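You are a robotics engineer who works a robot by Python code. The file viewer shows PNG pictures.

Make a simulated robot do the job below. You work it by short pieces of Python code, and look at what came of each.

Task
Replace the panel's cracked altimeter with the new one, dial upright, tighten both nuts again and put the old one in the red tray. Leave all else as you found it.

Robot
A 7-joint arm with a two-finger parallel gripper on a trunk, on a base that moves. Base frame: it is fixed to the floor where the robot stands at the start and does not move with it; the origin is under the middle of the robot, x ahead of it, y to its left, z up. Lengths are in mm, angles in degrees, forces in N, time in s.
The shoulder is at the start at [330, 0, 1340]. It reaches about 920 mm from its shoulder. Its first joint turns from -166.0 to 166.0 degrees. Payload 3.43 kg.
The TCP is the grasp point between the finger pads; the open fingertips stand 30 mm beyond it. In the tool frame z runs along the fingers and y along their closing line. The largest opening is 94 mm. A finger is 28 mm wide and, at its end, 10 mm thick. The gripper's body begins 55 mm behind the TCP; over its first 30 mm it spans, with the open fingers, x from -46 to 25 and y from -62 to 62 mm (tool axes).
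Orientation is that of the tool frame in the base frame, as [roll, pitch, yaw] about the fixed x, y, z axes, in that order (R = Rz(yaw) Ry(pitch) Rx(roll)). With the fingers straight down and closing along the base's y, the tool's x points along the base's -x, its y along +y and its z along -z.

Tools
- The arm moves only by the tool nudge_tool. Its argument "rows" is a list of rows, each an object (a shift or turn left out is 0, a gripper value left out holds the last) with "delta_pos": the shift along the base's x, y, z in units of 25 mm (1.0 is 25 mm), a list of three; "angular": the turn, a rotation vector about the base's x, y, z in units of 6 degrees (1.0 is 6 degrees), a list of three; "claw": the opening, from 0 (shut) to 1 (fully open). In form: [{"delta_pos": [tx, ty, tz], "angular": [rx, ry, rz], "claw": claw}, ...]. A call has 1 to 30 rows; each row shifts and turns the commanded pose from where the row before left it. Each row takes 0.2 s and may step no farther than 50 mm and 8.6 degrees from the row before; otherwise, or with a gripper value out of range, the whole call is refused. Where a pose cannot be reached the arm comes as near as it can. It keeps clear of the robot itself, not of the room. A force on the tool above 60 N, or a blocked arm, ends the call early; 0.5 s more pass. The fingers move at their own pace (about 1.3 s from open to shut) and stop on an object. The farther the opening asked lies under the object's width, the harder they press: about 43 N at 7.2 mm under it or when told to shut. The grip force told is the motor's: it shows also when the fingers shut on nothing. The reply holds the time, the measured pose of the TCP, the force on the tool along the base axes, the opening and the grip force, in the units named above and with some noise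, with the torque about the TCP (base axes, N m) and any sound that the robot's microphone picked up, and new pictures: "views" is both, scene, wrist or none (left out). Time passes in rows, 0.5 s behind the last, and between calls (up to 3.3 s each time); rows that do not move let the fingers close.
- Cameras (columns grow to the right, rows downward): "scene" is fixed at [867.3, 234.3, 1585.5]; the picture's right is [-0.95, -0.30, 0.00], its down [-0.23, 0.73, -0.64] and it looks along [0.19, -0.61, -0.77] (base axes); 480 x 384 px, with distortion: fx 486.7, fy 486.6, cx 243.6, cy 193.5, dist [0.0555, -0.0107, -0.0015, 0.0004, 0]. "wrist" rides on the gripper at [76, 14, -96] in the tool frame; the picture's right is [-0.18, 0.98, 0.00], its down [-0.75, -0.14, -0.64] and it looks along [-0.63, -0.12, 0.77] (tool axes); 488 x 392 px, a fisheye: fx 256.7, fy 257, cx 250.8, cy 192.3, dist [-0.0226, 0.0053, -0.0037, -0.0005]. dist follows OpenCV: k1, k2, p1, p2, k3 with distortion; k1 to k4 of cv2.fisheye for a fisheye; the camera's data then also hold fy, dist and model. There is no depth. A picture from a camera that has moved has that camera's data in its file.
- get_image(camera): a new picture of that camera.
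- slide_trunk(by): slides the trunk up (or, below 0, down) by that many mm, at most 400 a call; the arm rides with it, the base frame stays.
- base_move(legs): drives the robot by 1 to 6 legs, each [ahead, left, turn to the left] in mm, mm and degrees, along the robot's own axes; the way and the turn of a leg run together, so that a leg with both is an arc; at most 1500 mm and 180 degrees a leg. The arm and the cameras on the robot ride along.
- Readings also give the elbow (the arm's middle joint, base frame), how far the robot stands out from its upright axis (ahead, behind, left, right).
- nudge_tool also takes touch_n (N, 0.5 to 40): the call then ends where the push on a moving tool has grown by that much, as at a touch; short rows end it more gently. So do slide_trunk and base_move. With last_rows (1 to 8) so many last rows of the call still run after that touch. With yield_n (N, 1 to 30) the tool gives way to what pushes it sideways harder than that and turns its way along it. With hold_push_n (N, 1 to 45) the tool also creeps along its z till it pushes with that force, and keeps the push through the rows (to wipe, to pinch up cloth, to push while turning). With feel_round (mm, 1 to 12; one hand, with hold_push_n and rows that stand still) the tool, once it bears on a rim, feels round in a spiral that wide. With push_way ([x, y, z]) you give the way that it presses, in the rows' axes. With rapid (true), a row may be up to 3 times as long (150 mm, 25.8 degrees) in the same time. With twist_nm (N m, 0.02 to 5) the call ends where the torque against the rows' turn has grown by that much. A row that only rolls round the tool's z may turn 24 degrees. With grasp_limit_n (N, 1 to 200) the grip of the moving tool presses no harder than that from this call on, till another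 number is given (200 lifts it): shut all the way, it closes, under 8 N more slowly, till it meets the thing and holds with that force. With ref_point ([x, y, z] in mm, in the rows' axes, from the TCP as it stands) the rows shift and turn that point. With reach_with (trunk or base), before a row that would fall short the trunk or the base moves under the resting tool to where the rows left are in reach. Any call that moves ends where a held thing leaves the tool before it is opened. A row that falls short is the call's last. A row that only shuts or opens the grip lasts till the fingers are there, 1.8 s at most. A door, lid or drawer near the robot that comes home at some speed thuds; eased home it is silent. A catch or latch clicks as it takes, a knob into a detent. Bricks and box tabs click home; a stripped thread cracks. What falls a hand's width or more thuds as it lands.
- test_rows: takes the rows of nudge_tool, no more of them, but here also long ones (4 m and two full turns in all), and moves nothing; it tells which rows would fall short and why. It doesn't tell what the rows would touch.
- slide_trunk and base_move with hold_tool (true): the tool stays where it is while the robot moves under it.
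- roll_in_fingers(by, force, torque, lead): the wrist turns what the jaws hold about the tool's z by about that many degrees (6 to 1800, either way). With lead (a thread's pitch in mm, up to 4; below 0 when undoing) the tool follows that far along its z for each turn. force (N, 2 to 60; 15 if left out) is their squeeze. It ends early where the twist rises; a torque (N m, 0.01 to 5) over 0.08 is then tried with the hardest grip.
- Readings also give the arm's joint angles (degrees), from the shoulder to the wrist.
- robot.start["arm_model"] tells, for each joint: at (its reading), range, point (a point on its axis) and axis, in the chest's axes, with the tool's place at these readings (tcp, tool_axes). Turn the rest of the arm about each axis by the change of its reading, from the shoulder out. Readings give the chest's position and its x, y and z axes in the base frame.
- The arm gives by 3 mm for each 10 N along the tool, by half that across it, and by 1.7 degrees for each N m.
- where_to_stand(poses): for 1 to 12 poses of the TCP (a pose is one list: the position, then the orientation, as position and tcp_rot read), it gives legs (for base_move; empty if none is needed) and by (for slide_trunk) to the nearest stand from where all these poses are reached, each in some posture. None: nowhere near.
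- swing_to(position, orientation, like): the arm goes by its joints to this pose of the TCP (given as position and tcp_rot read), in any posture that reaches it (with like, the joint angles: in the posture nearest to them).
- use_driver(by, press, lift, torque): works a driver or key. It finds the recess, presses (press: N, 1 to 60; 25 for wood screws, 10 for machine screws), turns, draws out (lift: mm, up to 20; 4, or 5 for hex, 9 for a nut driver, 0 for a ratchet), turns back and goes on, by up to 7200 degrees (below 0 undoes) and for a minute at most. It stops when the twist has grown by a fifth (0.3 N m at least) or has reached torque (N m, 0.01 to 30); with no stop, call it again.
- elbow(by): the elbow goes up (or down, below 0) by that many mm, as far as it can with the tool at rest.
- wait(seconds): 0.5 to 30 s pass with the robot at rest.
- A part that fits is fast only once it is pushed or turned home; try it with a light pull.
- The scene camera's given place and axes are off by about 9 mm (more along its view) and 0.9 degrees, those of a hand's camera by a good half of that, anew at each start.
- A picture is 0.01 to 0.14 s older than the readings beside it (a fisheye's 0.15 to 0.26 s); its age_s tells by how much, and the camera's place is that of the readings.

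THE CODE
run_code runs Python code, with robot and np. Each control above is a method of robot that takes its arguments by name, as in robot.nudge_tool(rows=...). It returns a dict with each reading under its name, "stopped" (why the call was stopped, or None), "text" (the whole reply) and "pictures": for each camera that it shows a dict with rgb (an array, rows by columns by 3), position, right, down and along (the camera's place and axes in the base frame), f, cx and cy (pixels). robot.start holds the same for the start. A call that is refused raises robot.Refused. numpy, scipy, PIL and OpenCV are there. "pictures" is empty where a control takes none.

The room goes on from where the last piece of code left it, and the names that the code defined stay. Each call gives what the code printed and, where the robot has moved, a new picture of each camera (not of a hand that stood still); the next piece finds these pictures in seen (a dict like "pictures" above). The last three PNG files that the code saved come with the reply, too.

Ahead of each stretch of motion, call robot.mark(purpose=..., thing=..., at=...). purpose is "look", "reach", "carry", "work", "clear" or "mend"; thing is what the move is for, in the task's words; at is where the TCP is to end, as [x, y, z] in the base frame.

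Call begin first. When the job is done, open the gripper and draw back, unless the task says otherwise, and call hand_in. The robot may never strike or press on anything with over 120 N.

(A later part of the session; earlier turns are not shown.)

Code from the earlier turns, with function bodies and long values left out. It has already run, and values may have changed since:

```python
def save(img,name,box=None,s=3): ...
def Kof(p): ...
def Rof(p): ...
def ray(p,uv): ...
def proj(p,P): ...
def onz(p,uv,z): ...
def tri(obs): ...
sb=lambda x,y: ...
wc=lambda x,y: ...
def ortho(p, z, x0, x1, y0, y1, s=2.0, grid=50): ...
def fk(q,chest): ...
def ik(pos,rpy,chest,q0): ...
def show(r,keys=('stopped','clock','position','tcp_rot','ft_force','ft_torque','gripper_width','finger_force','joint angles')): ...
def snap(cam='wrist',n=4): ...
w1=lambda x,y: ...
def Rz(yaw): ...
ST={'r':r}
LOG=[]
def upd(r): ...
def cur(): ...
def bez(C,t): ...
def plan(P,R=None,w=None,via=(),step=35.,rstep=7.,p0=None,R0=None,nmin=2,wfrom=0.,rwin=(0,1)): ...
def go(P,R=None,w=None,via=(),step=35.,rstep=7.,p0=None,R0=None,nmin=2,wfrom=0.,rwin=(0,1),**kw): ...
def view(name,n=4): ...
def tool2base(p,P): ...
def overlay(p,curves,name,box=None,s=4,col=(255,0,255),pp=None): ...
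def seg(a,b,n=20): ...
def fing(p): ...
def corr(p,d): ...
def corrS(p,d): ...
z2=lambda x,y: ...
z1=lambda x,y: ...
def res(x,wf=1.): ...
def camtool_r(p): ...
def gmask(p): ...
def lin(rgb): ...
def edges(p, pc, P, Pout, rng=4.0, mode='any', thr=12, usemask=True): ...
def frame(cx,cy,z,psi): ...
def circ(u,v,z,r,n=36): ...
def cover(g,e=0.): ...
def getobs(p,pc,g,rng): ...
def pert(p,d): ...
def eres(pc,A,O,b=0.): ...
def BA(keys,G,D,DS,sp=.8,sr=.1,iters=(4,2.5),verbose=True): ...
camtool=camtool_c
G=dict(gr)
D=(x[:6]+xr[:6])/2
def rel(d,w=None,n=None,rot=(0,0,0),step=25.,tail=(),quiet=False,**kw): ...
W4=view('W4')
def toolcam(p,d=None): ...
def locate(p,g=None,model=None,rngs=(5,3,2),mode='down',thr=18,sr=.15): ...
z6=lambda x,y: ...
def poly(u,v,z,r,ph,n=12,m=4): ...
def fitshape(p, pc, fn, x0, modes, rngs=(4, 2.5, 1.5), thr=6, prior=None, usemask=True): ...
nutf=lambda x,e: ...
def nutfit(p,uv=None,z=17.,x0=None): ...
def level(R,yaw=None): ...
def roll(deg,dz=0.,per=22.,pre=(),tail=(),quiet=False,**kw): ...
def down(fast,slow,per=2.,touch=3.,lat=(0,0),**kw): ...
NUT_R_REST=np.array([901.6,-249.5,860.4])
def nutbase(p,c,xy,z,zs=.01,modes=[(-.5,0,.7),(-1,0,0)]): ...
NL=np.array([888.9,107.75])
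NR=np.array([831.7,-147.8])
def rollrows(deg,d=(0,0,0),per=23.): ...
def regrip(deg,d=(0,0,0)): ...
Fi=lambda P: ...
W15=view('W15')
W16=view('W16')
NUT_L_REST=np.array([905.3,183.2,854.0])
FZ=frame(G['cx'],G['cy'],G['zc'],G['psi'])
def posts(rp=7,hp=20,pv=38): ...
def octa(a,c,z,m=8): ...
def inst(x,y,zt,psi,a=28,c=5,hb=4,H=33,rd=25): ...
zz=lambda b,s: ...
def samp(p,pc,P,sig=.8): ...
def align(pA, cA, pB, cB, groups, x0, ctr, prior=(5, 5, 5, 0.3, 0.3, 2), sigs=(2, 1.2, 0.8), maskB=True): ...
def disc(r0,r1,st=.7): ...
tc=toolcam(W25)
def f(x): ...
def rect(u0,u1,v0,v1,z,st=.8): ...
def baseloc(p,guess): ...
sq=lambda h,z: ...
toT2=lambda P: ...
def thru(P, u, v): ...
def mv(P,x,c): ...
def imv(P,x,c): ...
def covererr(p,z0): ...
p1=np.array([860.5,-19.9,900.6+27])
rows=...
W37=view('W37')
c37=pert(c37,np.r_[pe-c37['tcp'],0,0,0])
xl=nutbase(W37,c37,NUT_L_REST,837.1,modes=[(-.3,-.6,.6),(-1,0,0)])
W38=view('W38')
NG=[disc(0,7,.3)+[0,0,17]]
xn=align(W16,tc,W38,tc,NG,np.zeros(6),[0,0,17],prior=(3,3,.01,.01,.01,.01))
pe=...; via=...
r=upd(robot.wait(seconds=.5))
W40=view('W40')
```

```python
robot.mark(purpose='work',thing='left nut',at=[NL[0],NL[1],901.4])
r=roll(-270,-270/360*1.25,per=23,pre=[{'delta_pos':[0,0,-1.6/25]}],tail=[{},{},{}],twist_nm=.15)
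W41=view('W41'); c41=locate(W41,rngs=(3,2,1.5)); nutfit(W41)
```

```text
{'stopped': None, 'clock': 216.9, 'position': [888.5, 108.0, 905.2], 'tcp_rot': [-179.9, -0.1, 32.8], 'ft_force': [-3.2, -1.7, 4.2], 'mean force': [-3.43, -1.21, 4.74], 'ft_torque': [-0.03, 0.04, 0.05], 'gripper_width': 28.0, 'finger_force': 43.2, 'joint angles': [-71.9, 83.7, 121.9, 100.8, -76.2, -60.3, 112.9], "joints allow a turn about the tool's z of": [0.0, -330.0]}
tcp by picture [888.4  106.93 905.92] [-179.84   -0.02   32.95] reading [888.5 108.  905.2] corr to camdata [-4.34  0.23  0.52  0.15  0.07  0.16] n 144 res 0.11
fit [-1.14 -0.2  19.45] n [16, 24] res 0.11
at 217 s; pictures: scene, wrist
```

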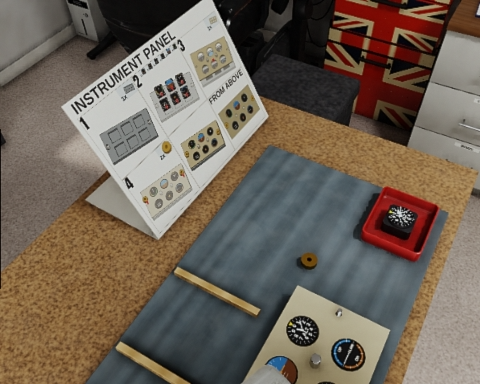

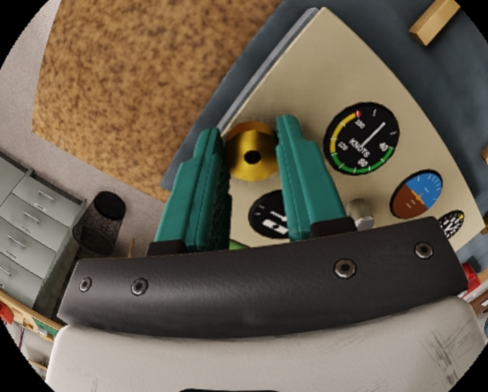

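```python
tot=270
for i,a in enumerate((270,270,270,210)):
    r=regrip(a,(-.3,-.1,1.2) if i==0 else (0,0,0))
    if r['stopped']: break
    r=roll(-a,-a/360*1.25,per=23,tail=[{},{}] if i in(0,3) else [],twist_nm=.15); tot+=a
    if r['stopped'] or np.linalg.norm(r['ft_force'])>9: break
print(tot)
W42=view('W42'); c42=locate(W42,rngs=(3,2,1.5)); save(W42['rgb'],'a.png',(150,60,350,240),6)
```

```text
regrip None [889.6, 108.6, 904.6] [179.8, -0.3, -56.8] [0.0, -0.1, 1.0] 28.1
{'stopped': None, 'clock': 225.4, 'position': [889.2, 107.5, 903.7], 'tcp_rot': [179.9, 0.0, 33.2], 'ft_force': [0.2, -0.6, 1.5], 'mean force': [0.14, -1.33, 1.82], 'ft_torque': [0.02, 0.02, -0.05], 'gripper_width': 28.0, 'finger_force': 42.9, 'joint angles': [-72.1, 83.5, 121.8, 100.9, -76.0, -60.4, 112.5], "joints allow a turn about the tool's z of": [0.0, -330.0]}
regrip None [890.1, 109.3, 904.9] [179.7, -0.1, -56.8] [0.6, 0.1, -0.5] 28.1
{'stopped': None, 'clock': 233.2, 'position': [889.8, 108.1, 902.3], 'tcp_rot': [179.9, 0.1, 33.0], 'ft_force': [-0.6, -2.9, 2.9], 'ft_torque': [0.0, 0.18, 0.03], 'gripper_width': 28.0, 'finger_force': 43.1, 'joint angles': [-71.7, 83.9, 122.5, 100.7, -76.4, -59.6, 112.7], "joints allow a turn about the tool's z of": [0.0, -330.0]}
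regrip None [889.8, 109.5, 901.4] [179.7, -0.2, -56.8] [-1.2, -0.7, 0.2] 28.1
{'stopped': None, 'clock': 240.7, 'position': [889.4, 108.3, 902.3], 'tcp_rot': [-179.9, -0.3, 33.0], 'ft_force': [-4.2, -2.2, 1.6], 'ft_torque': [0.03, -0.08, 0.03], 'gripper_width': 28.0, 'finger_force': 43.4, 'joint angles': [-71.5, 83.8, 122.6, 100.7, -75.9, -59.5, 112.1], "joints allow a turn about the tool's z of": [0.0, -330.0]}
regrip None [888.9, 107.9, 902.6] [-179.8, -0.3, -116.8] [-0.1, 0.2, -0.3] 28.1
{'stopped': None, 'clock': 247.6, 'position': [888.3, 107.2, 901.7], 'tcp_rot': [179.8, 0.0, 33.2], 'ft_force': [0.3, -4.0, 0.2], 'mean force': [0.4, -3.01, 0.58], 'ft_torque': [0.1, 0.02, 0.05], 'gripper_width': 28.0, 'finger_force': 43.0, 'joint angles': [-71.1, 84.4, 123.3, 100.4, -76.9, -58.6, 112.4], "joints allow a turn about the tool's z of": [0.0, -330.0]}
1290
tcp by picture [888.28 106.87 901.7 ] [-179.93    0.1    33.73] reading [888.3 107.2 901.7] corr to camdata [-1.68  0.26  1.41 -0.04  0.1   0.65] n 139 res 0.14
at 248 s; pictures: scene, wrist, a.png
```

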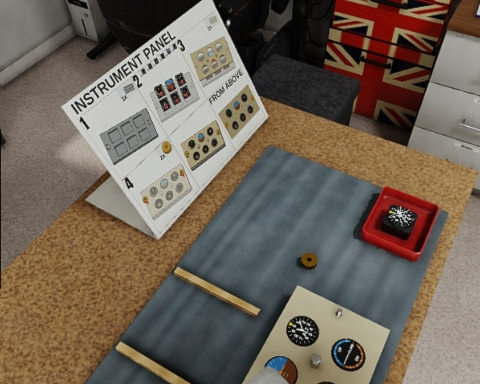

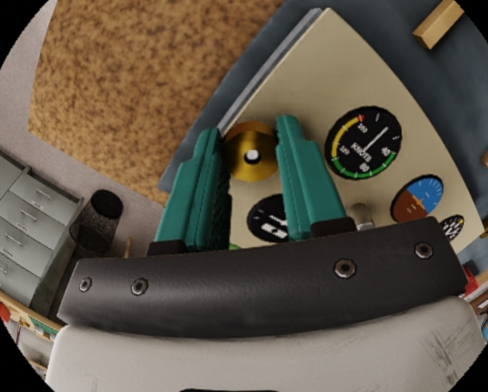

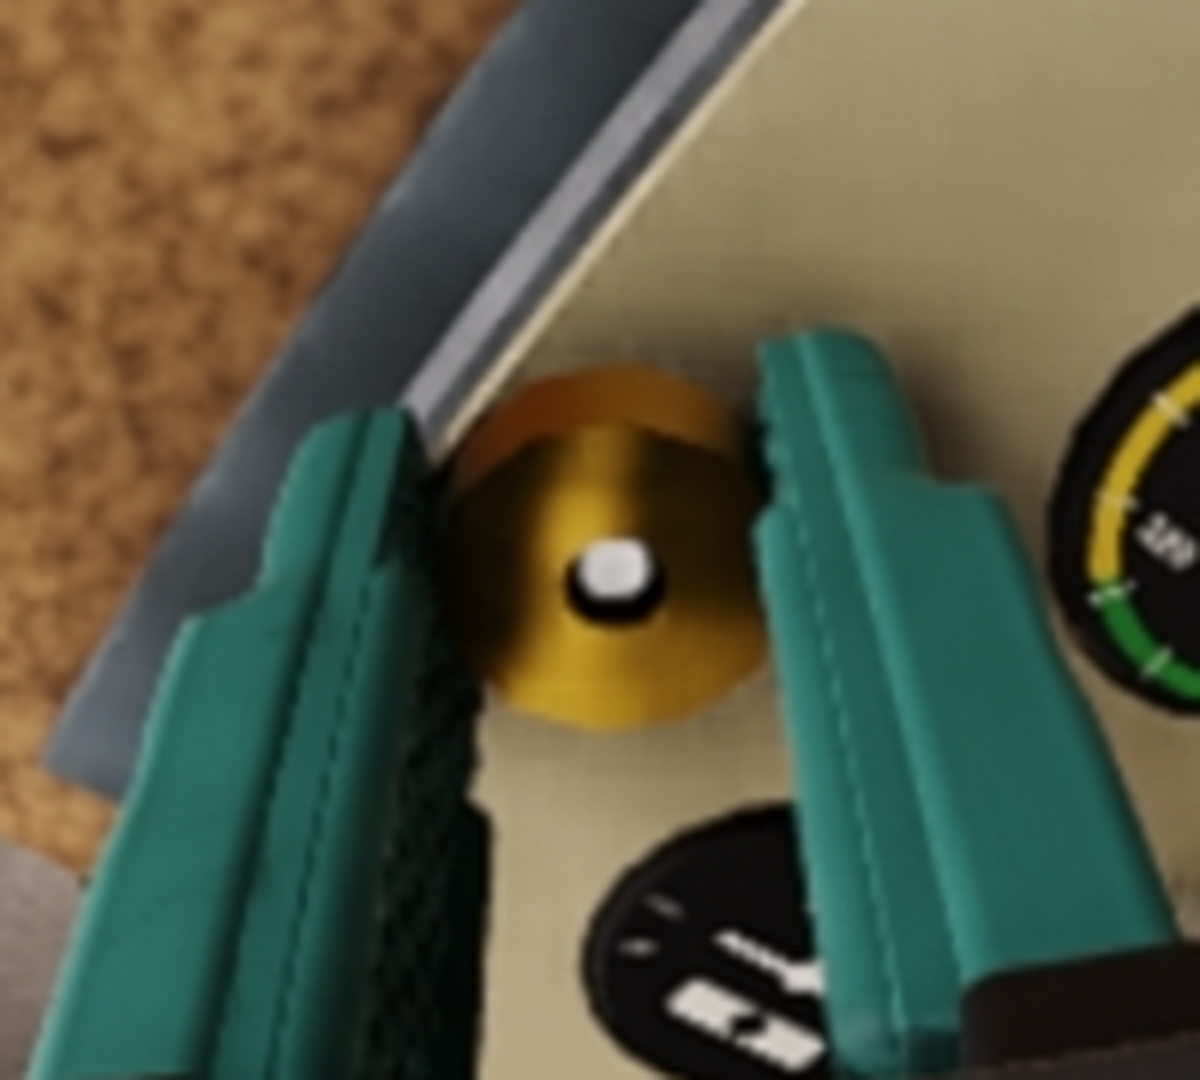

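```python
def snug(maxdeg,tw,per=7.):
    y0=ST['r']['tcp_rot'][2]; n=min(30,int(np.ceil(maxdeg/per)))
    r=upd(robot.nudge_tool(rows=[dict(delta_pos=[0,0,-per/360*1.25/25],angular=[0,0,-per/6])]*n,twist_nm=tw)); show(r)
    print('turned',(y0-r['tcp_rot'][2]+20)%360-20); return r
r=regrip(240,(0,-.1,0))
r=snug(210,.2); print(r['text'])
W43=view('W43'); save(W43['rgb'],'a.png',(150,60,350,240),6)
```

```text
regrip None [889.5, 109.4, 899.9] [-180.0, -0.4, -86.8] [0.4, 1.1, -0.4] 28.1
{'stopped': 'stopped in row 25: the torque grew by the amount asked; the commanded pose is now the measured one', 'clock': 257.3, 'position': [889.7, 107.9, 900.5], 'tcp_rot': [180.0, -0.3, 106.2], 'ft_force': [-1.4, -0.8, 1.2], 'ft_torque': [-0.09, 0.02, -0.2], 'gripper_width': 28.0, 'finger_force': 43.1, 'joint angles': [-74.9, 78.0, 117.2, 100.4, -71.7, -66.6, 41.6], "joints allow a turn about the tool's z of": [70.0, -260.0], 'stopped in row 25': 'the torque grew by the amount asked; the commanded pose is now the measured one'}
turned 167.0
clock: 257.3
position: [889.7, 107.9, 900.5]
tcp_rot: [180.0, -0.3, 106.2]
ft_force: [-1.4, -0.8, 1.2]
ft_torque: [-0.09, 0.02, -0.2]
gripper_width: 28.0
finger_force: 43.1
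joint angles: [-74.9, 78.0, 117.2, 100.4, -71.7, -66.6, 41.6]
elbow: [653.0, 289.0, 1245.9]
joints allow a turn about the tool's z of: [70.0, -260.0]
trunk travel left (down, up): [-537.0, 73.0]
robot x, y, heading: [200.5, -50.8, -0.1]
stands out: [780.0, 450.0, 409.0, 327.0]
chest position: [529.9, -49.0, 1342.2]
chest axes: [[1.0, 0.0015, -0.0001], [-0.0015, 1.0, -0.0001], [0.0001, 0.0001, 1.0]]
stopped in row 25: the torque grew by the amount asked; the commanded pose is now the measured one
at 257 s; pictures: scene, wrist, a.png
```

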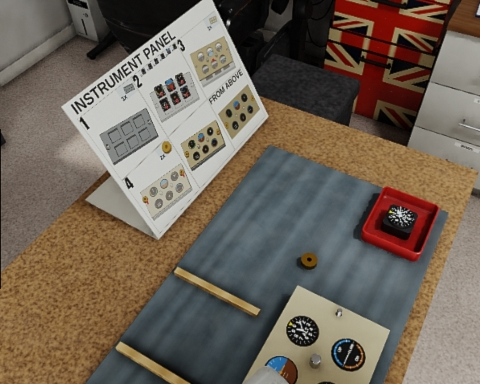

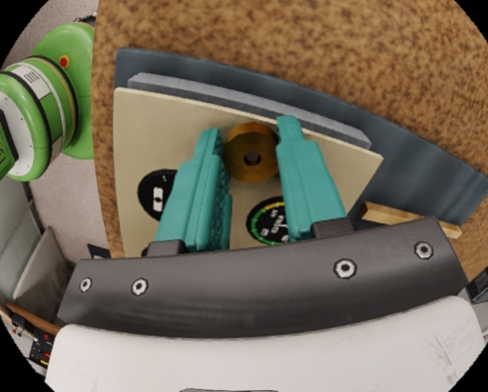

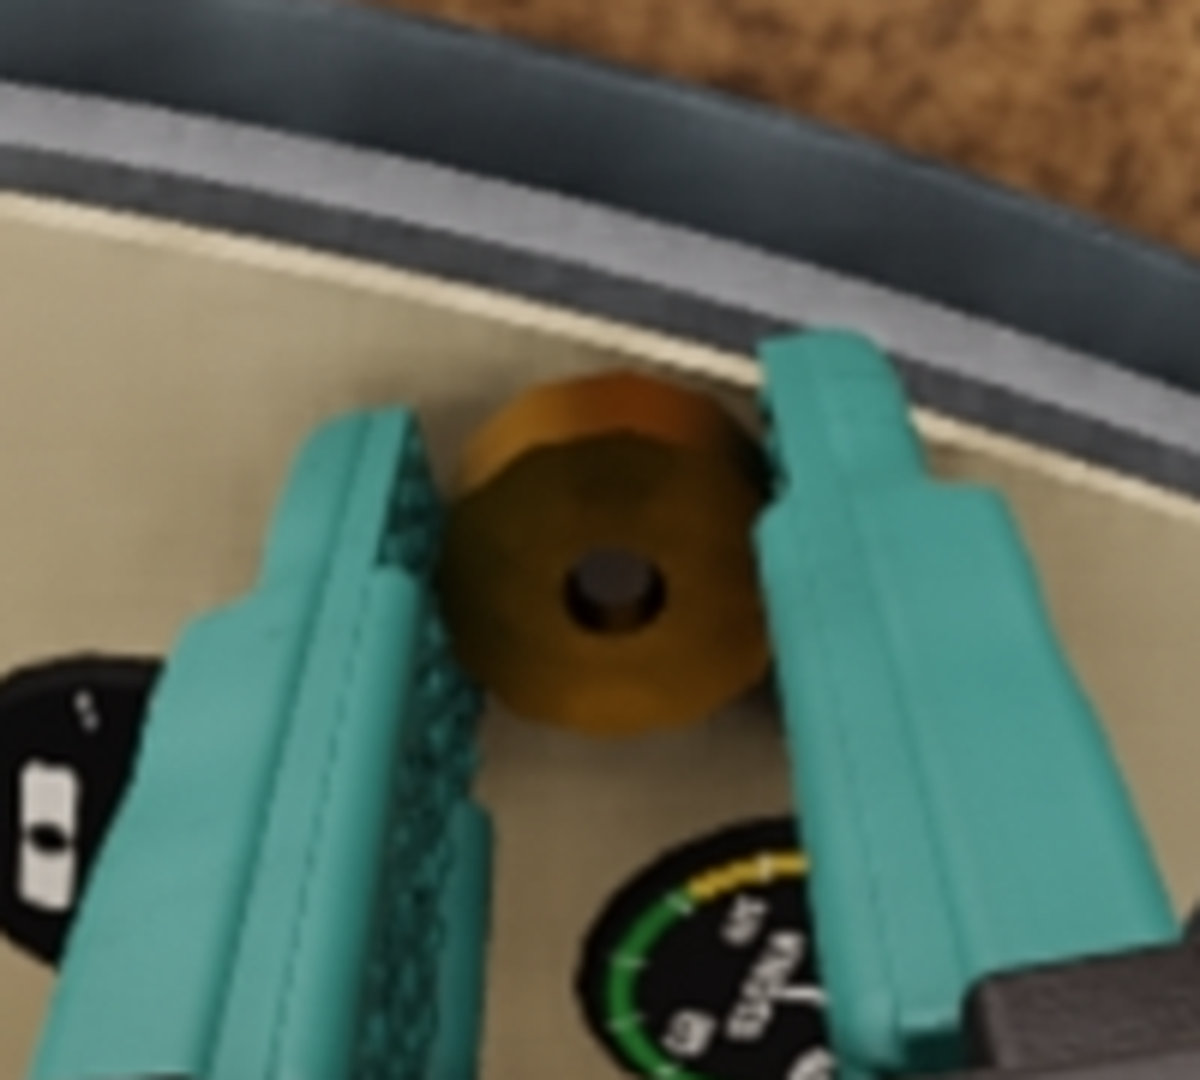

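```python
r=snug(12,.45,per=.8)
```

```text
{'stopped': 'stopped in row 13: the torque grew by the amount asked; the commanded pose is now the measured one', 'clock': 262.7, 'position': [889.8, 108.0, 900.4], 'tcp_rot': [-180.0, -0.1, 97.8], 'ft_force': [-0.7, -1.1, -0.3], 'ft_torque': [0.04, 0.12, 0.0], 'gripper_width': 28.1, 'finger_force': 43.1, 'joint angles': [-74.6, 78.6, 117.7, 100.4, -72.3, -65.8, 49.8], "joints allow a turn about the tool's z of": [60.0, -260.0], 'stopped in row 13': 'the torque grew by the amount asked; the commanded pose is now the measured one'}
turned 8.400000000000006
at 263 s; pictures: scene, wrist
```

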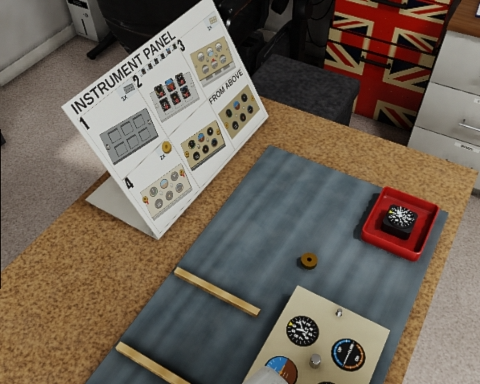

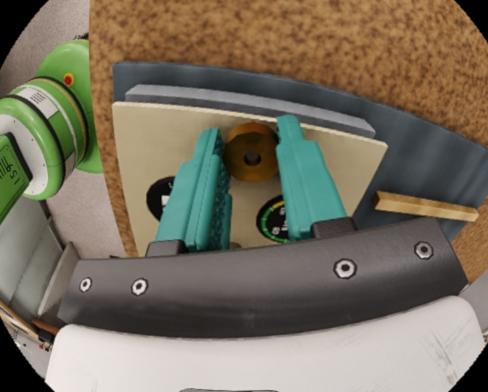

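```python
robot.mark(purpose='clear',thing='left nut',at=[NL[0],NL[1],930])
r=upd(robot.nudge_tool(rows=[{'claw':42/94}])); show(r)
robot.mark(purpose='reach',thing='right nut',at=NUT_R_REST.tolist())
p0=np.r_[NL,901.]; pe=NUT_R_REST+[0,0,25]
via=[p0+[0,0,70],p0+[0,-30,60],pe+[0,25,75],pe+[0,0,75]]
print(Fi(bez([p0,*via,pe],np.linspace(0,1,11))).T)
r=upd(robot.nudge_tool(rows=plan(pe,Rz(182),via=via,p0=p0,step=38,rstep=8.4,rwin=(.08,1))+[{},{},{}])); show(r)
W44=view('W44'); c44=corr(W44,D); print(c44['tcp']); c44=pert(c44,np.r_[np.r_[pe[:2],(c44['tcp'][2]+r['position'][2])/2+1.2]-c44['tcp'],0,0,0])
xr_=nutbase(W44,c44,NUT_R_REST,844.,modes=[(-.6,0,.7),(-1,0,0)])
overlay(W44,[poly(*xr_[:3],15.14,xr_[3]),circ(*xr_[:3],4.15)],'a.png',(190,80,320,190),8,pp=c44)
```

```text
{'stopped': None, 'clock': 263.5, 'position': [890.0, 108.2, 900.1], 'tcp_rot': [-179.8, -0.1, 98.4], 'ft_force': [0.5, 0.7, 0.4], 'mean force': [-0.43, -0.19, 0.84], 'ft_torque': [0.0, -0.02, 0.01], 'gripper_width': 42.3, 'finger_force': 0.0, 'joint angles': [-74.6, 78.5, 117.7, 100.3, -72.3, -65.8, 49.4], "joints allow a turn about the tool's z of": [60.0, -260.0]}
[[   0.3    1.5    6.6   16.3   29.9   45.7   61.4   74.8   84.3   89.2
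    90.3]
 [ 130.8  125.9  106.    68.6   16.5  -43.7 -103.6 -155.1 -191.6 -210.6
  -215.1]
 [ 901.   928.8  945.4  954.2  958.   958.   954.9  948.   935.9  916.1
   885.4]]
{'stopped': None, 'clock': 267.6, 'position': [903.1, -249.2, 882.8], 'tcp_rot': [-179.9, -0.2, -178.5], 'ft_force': [0.9, 0.1, 0.5], 'mean force': [0.22, 0.12, 0.06], 'ft_torque': [0.0, 0.0, 0.01], 'gripper_width': 42.3, 'finger_force': 0.0, 'joint angles': [-29.1, 55.9, 97.2, 94.2, -55.5, -86.5, -69.8], "joints allow a turn about the tool's z of": [250.0, -140.0]}
[ 903.1 -249.4  884.5]
fit [ 899.32 -249.64  844.     -9.77] n [60, 24] res 0.09
fit [ 899.32 -249.65  844.     19.24] n [60, 24] res 0.08
fit [ 899.31 -249.65  844.     19.64] n [60, 24] res 0.08
at 268 s; pictures: scene, wrist, a.png
```

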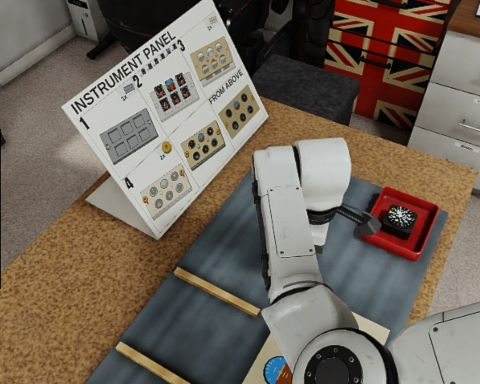

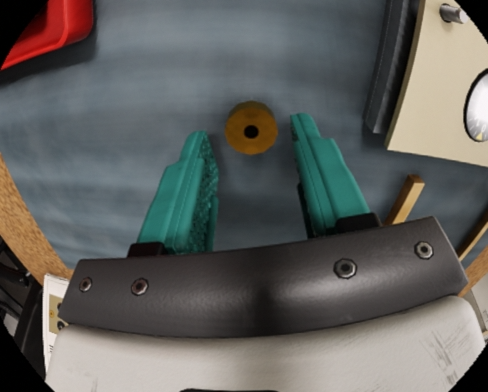

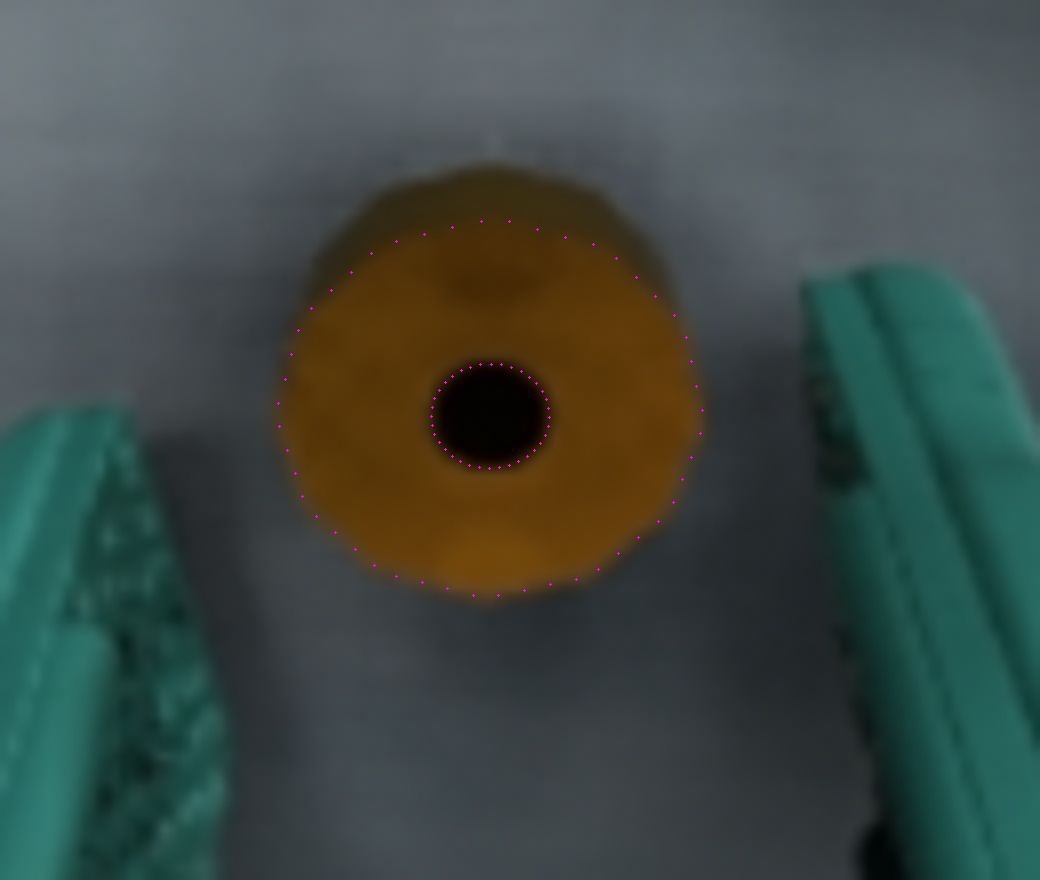

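```python
r=rel([-2.6,-.1,-23.8],rot=[0,0,2.8],w=37,n=4,tail=[{},{'claw':0},{},{}])
W45=view('W45'); print(camtool(W45)[0])
xn=align(W4,tc,W45,tc,[disc(3.5,7,.3)+[0,0,17]],np.zeros(6),[0,0,17],prior=(3,3,.01,.01,.01,.01)); n45=nutfit(W45)
if abs(xn[0])<1.2 and 27.5<r['gripper_width']<29.5:
    robot.mark(purpose='carry',thing='right nut',at=[NR[0],NR[1],907])
    pe=np.r_[NR,923.5]; p0=np.array([900.3,-249.4,861.])
    via=[p0+[0,0,70],p0+[0,0,85],pe+[3,-5,25]]
    print(Fi(bez([p0,*via,pe],np.linspace(0,1,11))).T)
    r=upd(robot.nudge_tool(rows=plan(pe,Rz(253),via=via,p0=p0,step=25,rstep=8.4,rwin=(.08,1))+[{},{},{}])); show(r)
    W46=view('W46'); c46=locate(W46,rngs=(3,2,1.5)); n46=nutfit(W46)
    overlay(W46,list(cover(G).values())+[FZ(circ(0,-131,0,5))],'a.png',(90,30,420,250),4,pp=c46)
```

```text
{'stopped': None, 'clock': 269.8, 'position': [898.7, -248.7, 860.7], 'tcp_rot': [179.9, -0.2, -175.5], 'ft_force': [0.0, 0.2, 0.5], 'mean force': [-0.13, 0.0, 0.11], 'ft_torque': [0.01, 0.01, 0.02], 'gripper_width': 28.1, 'finger_force': 42.7, 'joint angles': [-29.2, 54.3, 98.6, 92.1, -54.0, -84.3, -71.8], "joints allow a turn about the tool's z of": [260.0, -130.0]}
[ 899.  -248.1  859.5]
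align [-1.08 -0.02 -0.    0.   -0.   -0.  ] rms 0.279 [1275]
fit [-0.78 -0.06 16.87] n [22, 24] res 0.13
[[  89.    88.7   86.7   81.9   73.7   62.2   48.1   32.7   17.7    5.8
     0. ]
 [-215.3 -215.  -213.1 -208.6 -200.9 -190.  -176.7 -162.1 -148.  -136.7
  -131. ]
 [ 861.   885.9  905.1  919.4  929.6  936.2  939.5  939.8  937.3  931.9
   923.5]]
{'stopped': None, 'clock': 273.3, 'position': [831.0, -146.7, 922.3], 'tcp_rot': [179.8, 0.1, -106.9], 'ft_force': [0.7, 0.5, -0.9], 'mean force': [0.27, 0.04, -0.97], 'ft_torque': [0.02, 0.03, 0.0], 'gripper_width': 28.1, 'finger_force': 43.1, 'joint angles': [-56.3, 49.0, 101.6, 118.4, -48.5, -100.4, -135.6], "joints allow a turn about the tool's z of": [340.0, -50.0]}
tcp by picture [ 831.55 -148.59  923.  ] [-179.95    0.21 -106.88] reading [ 831.  -146.7  922.3] corr to camdata [ 0.64  0.31  1.34  0.01 -0.03  0.09] n 83 res 0.08
fit [-0.35 -0.06 16.25] n [31, 24] res 0.14
at 273 s; pictures: scene, wrist, a.png
```

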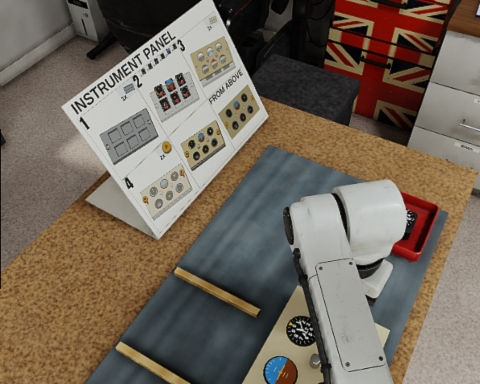

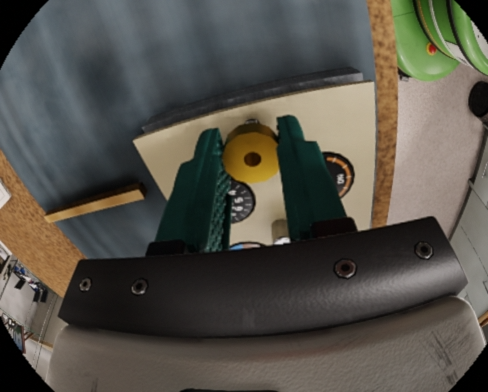

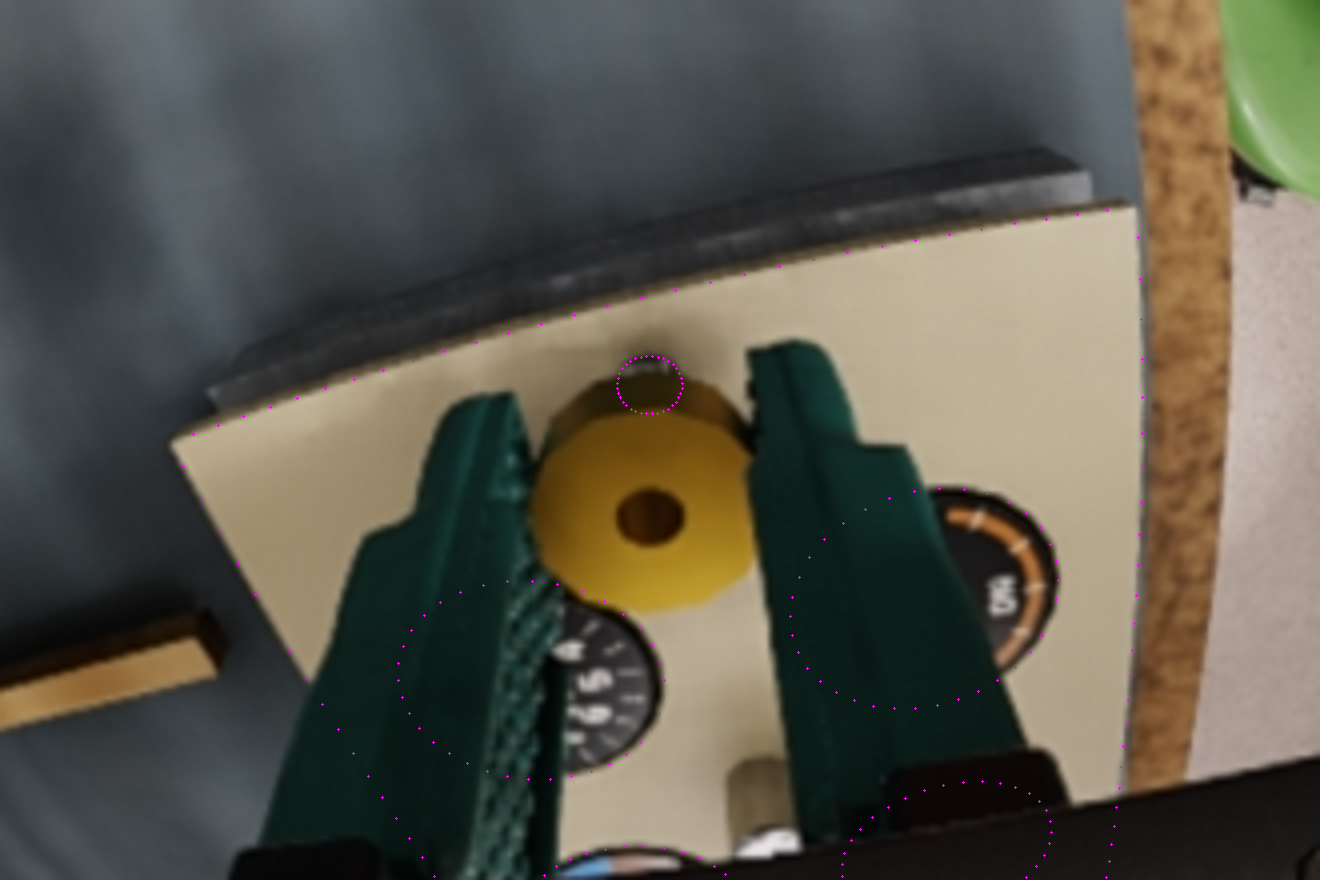

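```python
r=down(4,18,per=2,touch=4,lat=(0,0))
if r['stopped'] and r['position'][2]<908.5:
    robot.mark(purpose='work',thing='right nut',at=[NR[0],NR[1],901])
    r=roll(-270,-270/360*1.25,per=23,pre=[{'delta_pos':[0,0,-1.6/25]}],tail=[{},{},{}],twist_nm=.15,ref_point=[.15,.5,0])
else: r=upd(robot.wait(seconds=.5)); show(r)
W47=view('W47'); c47=locate(W47,rngs=(3,2,1.5)); nutfit(W47)
```

```text
{'stopped': "stopped in row 10: the force on the tool changed by as much as was asked; the commanded pose now lies on the row's line, as far along as the tool got", 'clock': 275.9, 'position': [831.4, -147.1, 905.7], 'tcp_rot': [179.8, 0.1, -106.9], 'ft_force': [0.1, 0.0, 1.1], 'ft_torque': [0.04, 0.04, -0.02], 'gripper_width': 28.1, 'finger_force': 42.8, 'joint angles': [-57.1, 48.1, 103.5, 116.7, -46.9, -98.5, -134.4], "joints allow a turn about the tool's z of": [340.0, -60.0], 'stopped in row 10': "the force on the tool changed by as much as was asked; the commanded pose now lies on the row's line, as far along as the tool got"}
{'stopped': None, 'clock': 279.3, 'position': [830.6, -148.1, 904.2], 'tcp_rot': [180.0, 0.2, -17.3], 'ft_force': [-1.9, -1.5, 4.1], 'mean force': [-1.24, -0.47, 4.21], 'ft_torque': [0.0, -0.01, 0.07], 'gripper_width': 28.1, 'finger_force': 43.1, 'joint angles': [-28.9, 90.1, 131.4, 113.7, -70.8, -52.7, 106.1], "joints allow a turn about the tool's z of": [70.0, -330.0]}
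tcp by picture [ 831.82 -148.44  904.93] [-179.94    0.12  -17.31] reading [ 830.6 -148.1  904.2] corr to camdata [-1.   -0.32  1.65 -0.01  0.    0.11] n 198 res 0.11
fit [-1.44 -0.28 18.08] n [26, 24] res 0.16
at 279 s; pictures: scene, wrist
```

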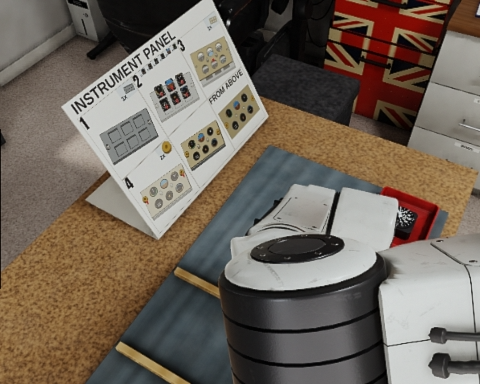

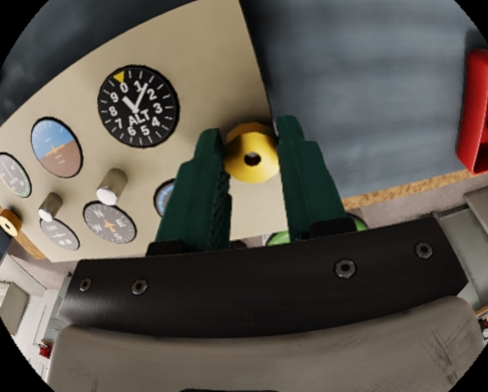

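```python
tot=270
for i,a in enumerate((270,270,270,240)):
    r=regrip(a,(-.55,.1,1.4) if i==0 else (0,0,0))
    if r['stopped']: break
    r=roll(-a,-a/360*1.25,per=23,tail=[{},{}] if i in(0,3) else [],twist_nm=.15); tot+=a
    if r['stopped'] or np.linalg.norm(r['ft_force'])>9: break
print(tot)
W48=view('W48'); c48=locate(W48,rngs=(3,2,1.5)); save(W48['rgb'],'a.png',(150,60,350,240),6)
```

```text
regrip None [830.5, -147.7, 903.7] [179.7, 0.1, -106.9] [-2.3, 1.0, -0.7] 28.2
{'stopped': None, 'clock': 287.7, 'position': [831.7, -147.1, 903.5], 'tcp_rot': [179.9, 0.3, -17.3], 'ft_force': [-4.3, -1.5, 1.5], 'mean force': [-3.75, -0.42, 1.31], 'ft_torque': [-0.03, -0.04, 0.01], 'gripper_width': 28.1, 'finger_force': 42.5, 'joint angles': [-29.1, 89.8, 131.2, 113.6, -70.8, -53.0, 106.4], "joints allow a turn about the tool's z of": [70.0, -330.0]}
regrip None [832.0, -147.6, 903.1] [179.8, -0.1, -106.7] [-1.7, 0.5, 0.4] 28.2
{'stopped': None, 'clock': 295.6, 'position': [831.3, -146.9, 899.8], 'tcp_rot': [180.0, -0.1, -16.9], 'ft_force': [-1.5, 0.2, -0.3], 'ft_torque': [0.07, -0.03, 0.02], 'gripper_width': 28.2, 'finger_force': 43.0, 'joint angles': [-28.9, 89.9, 131.4, 113.7, -70.4, -52.7, 105.5], "joints allow a turn about the tool's z of": [70.0, -330.0]}
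regrip None [831.8, -146.1, 901.8] [180.0, -0.1, -107.1] [-1.1, -1.0, -0.4] 28.2
{'stopped': None, 'clock': 303.1, 'position': [830.9, -148.6, 901.0], 'tcp_rot': [-179.9, 0.4, -17.1], 'ft_force': [-3.2, 1.1, 1.9], 'ft_torque': [0.21, 0.02, -0.01], 'gripper_width': 28.1, 'finger_force': 43.1, 'joint angles': [-29.2, 89.2, 131.1, 113.3, -70.6, -53.4, 106.6], "joints allow a turn about the tool's z of": [70.0, -330.0]}
regrip None [831.0, -146.3, 901.6] [179.6, 0.1, -136.6] [-1.7, 2.3, 0.0] 28.2
{'stopped': None, 'clock': 310.6, 'position': [831.6, -146.7, 899.9], 'tcp_rot': [-179.9, 0.4, -17.0], 'ft_force': [0.3, 0.4, 0.7], 'mean force': [-0.14, -0.01, -0.19], 'ft_torque': [0.0, -0.06, 0.03], 'gripper_width': 28.2, 'finger_force': 43.0, 'joint angles': [-29.0, 89.3, 131.3, 113.2, -70.6, -53.1, 106.1], "joints allow a turn about the tool's z of": [70.0, -330.0]}
1320
tcp by picture [ 831.31 -148.28  900.43] [-179.89    0.32  -16.43] reading [ 831.6 -146.7  899.9] corr to camdata [-1.54  0.13  1.53  0.03  0.02  0.5 ] n 189 res 0.11
at 311 s; pictures: scene, wrist, a.png
```

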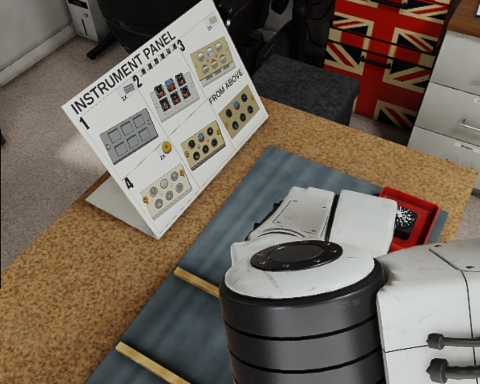

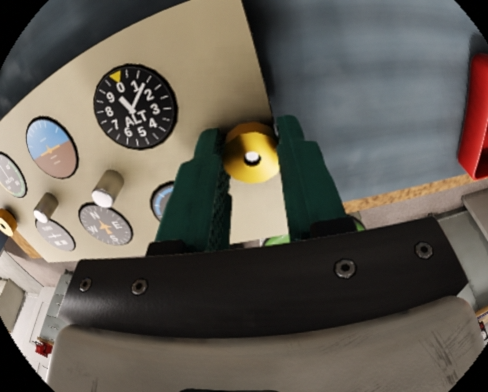

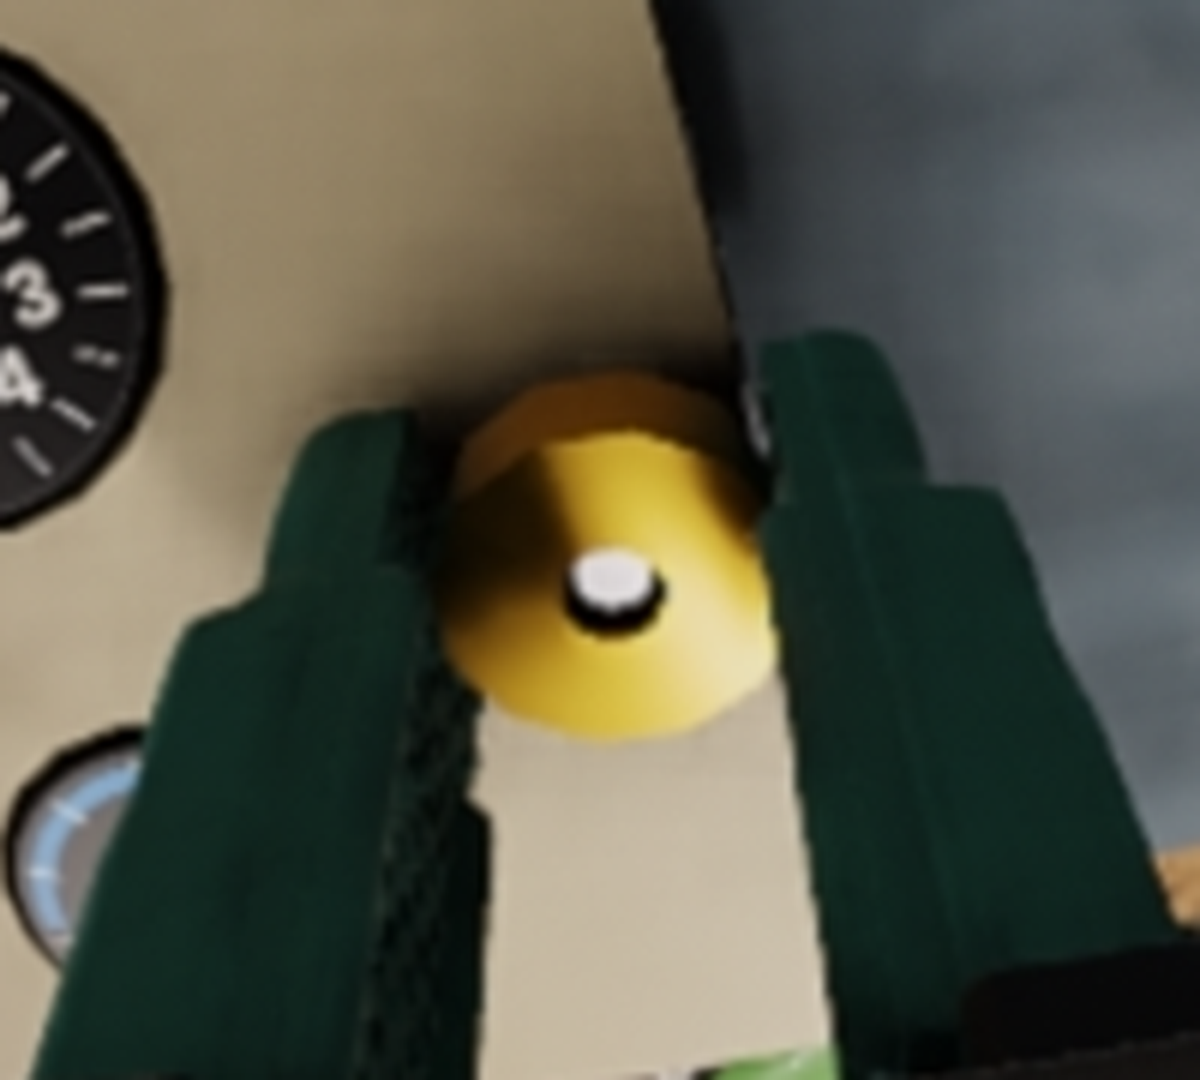

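```python
r=regrip(210,(-.1,0,.7))
y0=r['tcp_rot'][2]
rows=[dict(delta_pos=[0,0,-a/360*1.25/25],angular=[0,0,-a/6]) for a in [8]+[12]*7+[9,7,5,4]+[3]*18]
r=upd(robot.nudge_tool(rows=rows,twist_nm=.25)); print(r['text']); print('turned',(y0-r['tcp_rot'][2])%360)
```

```text
regrip None [830.7, -147.0, 900.5] [-179.9, 0.1, -166.6] [-1.2, 1.9, 1.0] 28.2
clock: 319.7
position: [831.2, -146.7, 900.0]
tcp_rot: [-179.9, 0.2, 56.4]
ft_force: [-1.7, -0.1, 1.1]
ft_torque: [0.0, -0.11, -0.18]
gripper_width: 28.1
finger_force: 43.1
joint angles: [-38.0, 79.3, 122.5, 113.7, -65.4, -65.7, 39.6]
elbow: [832.4, 147.7, 1252.1]
joints allow a turn about the tool's z of: [150.0, -260.0]
trunk travel left (down, up): [-538.0, 72.0]
robot x, y, heading: [200.5, -50.8, -0.1]
stands out: [745.0, 450.0, 324.0, 327.0]
chest position: [530.1, -49.5, 1342.5]
chest axes: [[1.0, 0.0014, -0.0001], [-0.0014, 1.0, 0.0], [0.0001, 0.0, 1.0]]
stopped in row 20: the torque grew by the amount asked; the commanded pose is now the measured one
turned 137.0
at 320 s; pictures: scene, wrist
```

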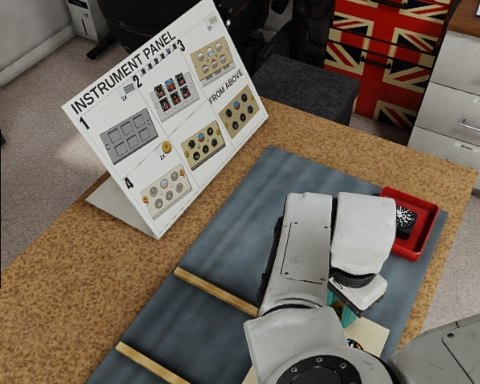

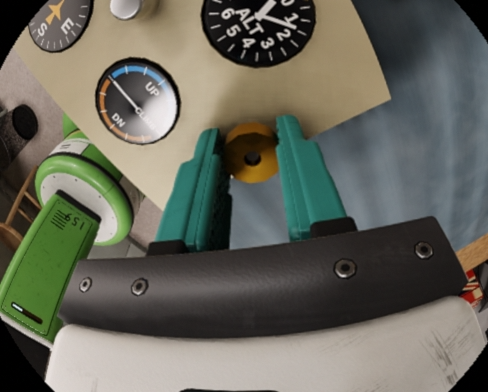

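```python
r=snug(12,.43,per=.8); print(r['text'])
```

```text
{'stopped': 'stopped in row 11: the torque grew by the amount asked; the commanded pose is now the measured one', 'clock': 324.1, 'position': [831.7, -146.5, 899.9], 'tcp_rot': [-179.9, 0.3, 49.4], 'ft_force': [-1.0, 0.3, 1.3], 'ft_torque': [-0.13, -0.13, -0.08], 'gripper_width': 28.2, 'finger_force': 43.2, 'joint angles': [-37.3, 80.2, 123.3, 113.6, -65.9, -64.6, 46.0], "joints allow a turn about the tool's z of": [140.0, -270.0], 'stopped in row 11': 'the torque grew by the amount asked; the commanded pose is now the measured one'}
turned 7.0
clock: 324.1
position: [831.7, -146.5, 899.9]
tcp_rot: [-179.9, 0.3, 49.4]
ft_force: [-1.0, 0.3, 1.3]
ft_torque: [-0.13, -0.13, -0.08]
gripper_width: 28.2
finger_force: 43.2
joint angles: [-37.3, 80.2, 123.3, 113.6, -65.9, -64.6, 46.0]
elbow: [835.5, 147.8, 1261.4]
joints allow a turn about the tool's z of: [140.0, -270.0]
trunk travel left (down, up): [-538.0, 72.0]
robot x, y, heading: [200.5, -50.8, -0.1]
stands out: [748.0, 450.0, 324.0, 327.0]
chest position: [530.1, -49.4, 1342.5]
chest axes: [[1.0, 0.0014, -0.0002], [-0.0014, 1.0, -0.0001], [0.0002, 0.0001, 1.0]]
stopped in row 11: the torque grew by the amount asked; the commanded pose is now the measured one
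at 324 s; pictures: scene, wrist
```

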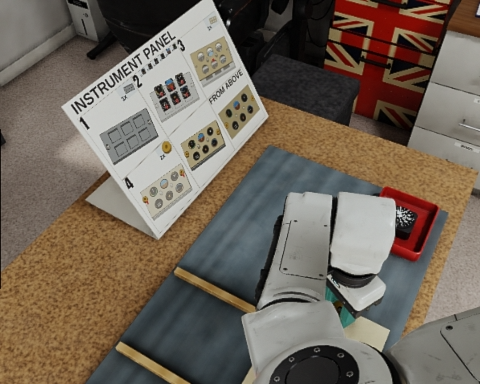

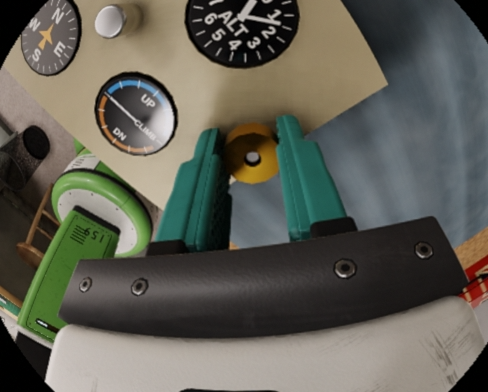

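```python
robot.mark(purpose='clear',thing='right nut',at=[835,-90,1040])
r=upd(robot.nudge_tool(rows=[{'claw':44/94}]))
p0=np.r_[NR,900.8]; pe=np.array([835,-90,1040.])
r=upd(robot.nudge_tool(rows=plan(pe,Rz(158),w=94,via=[p0+[0,0,100]],p0=p0,rstep=8.4,rwin=(.15,1),wfrom=.2)+[{},{}])); show(r)
W49=view('W49'); c49=locate(W49,rngs=(3,2,1.5))
S3=snap('scene',6)
save(W49['rgb'][::-1,::-1],'a.png',(0,150,488,392),3)
overlay(W49,[circ(*NL,884.5,15,30),circ(*NR,884.5,15,30)]+list(cover(G).values()),'b.png',(160,0,450,190),5,pp=c49)
print([ (l['clock'],k,l[k]) for l in LOG for k in l if 'sound' in k.lower() or 'heard' in k.lower()], {k for l in LOG for k in l if not k.startswith('stopped')}-set(robot.start))
```

```text
{'stopped': None, 'clock': 329.9, 'position': [835.7, -89.0, 1039.7], 'tcp_rot': [-179.9, -0.3, 158.0], 'ft_force': [-0.1, 0.2, 0.4], 'mean force': [0.06, 0.23, 0.41], 'ft_torque': [-0.02, -0.03, 0.04], 'gripper_width': 94.0, 'finger_force': 0.1, 'joint angles': [-55.6, 80.6, 101.8, 126.8, -75.6, -86.4, -50.5], "joints allow a turn about the tool's z of": [30.0, -130.0]}
tcp by picture [ 835.32  -90.25 1040.7 ] [-179.92   -0.18  157.99] reading [ 835.7  -89.  1039.7] corr to camdata [-1.52 -0.86  1.24  0.01 -0.03 -0.  ] n 278 res 0.1
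[] {'mean force', 'fingers rolled', 'strokes', "joints allow a turn about the tool's z of"}
at 330 s; pictures: scene, wrist, a.png, b.png
```

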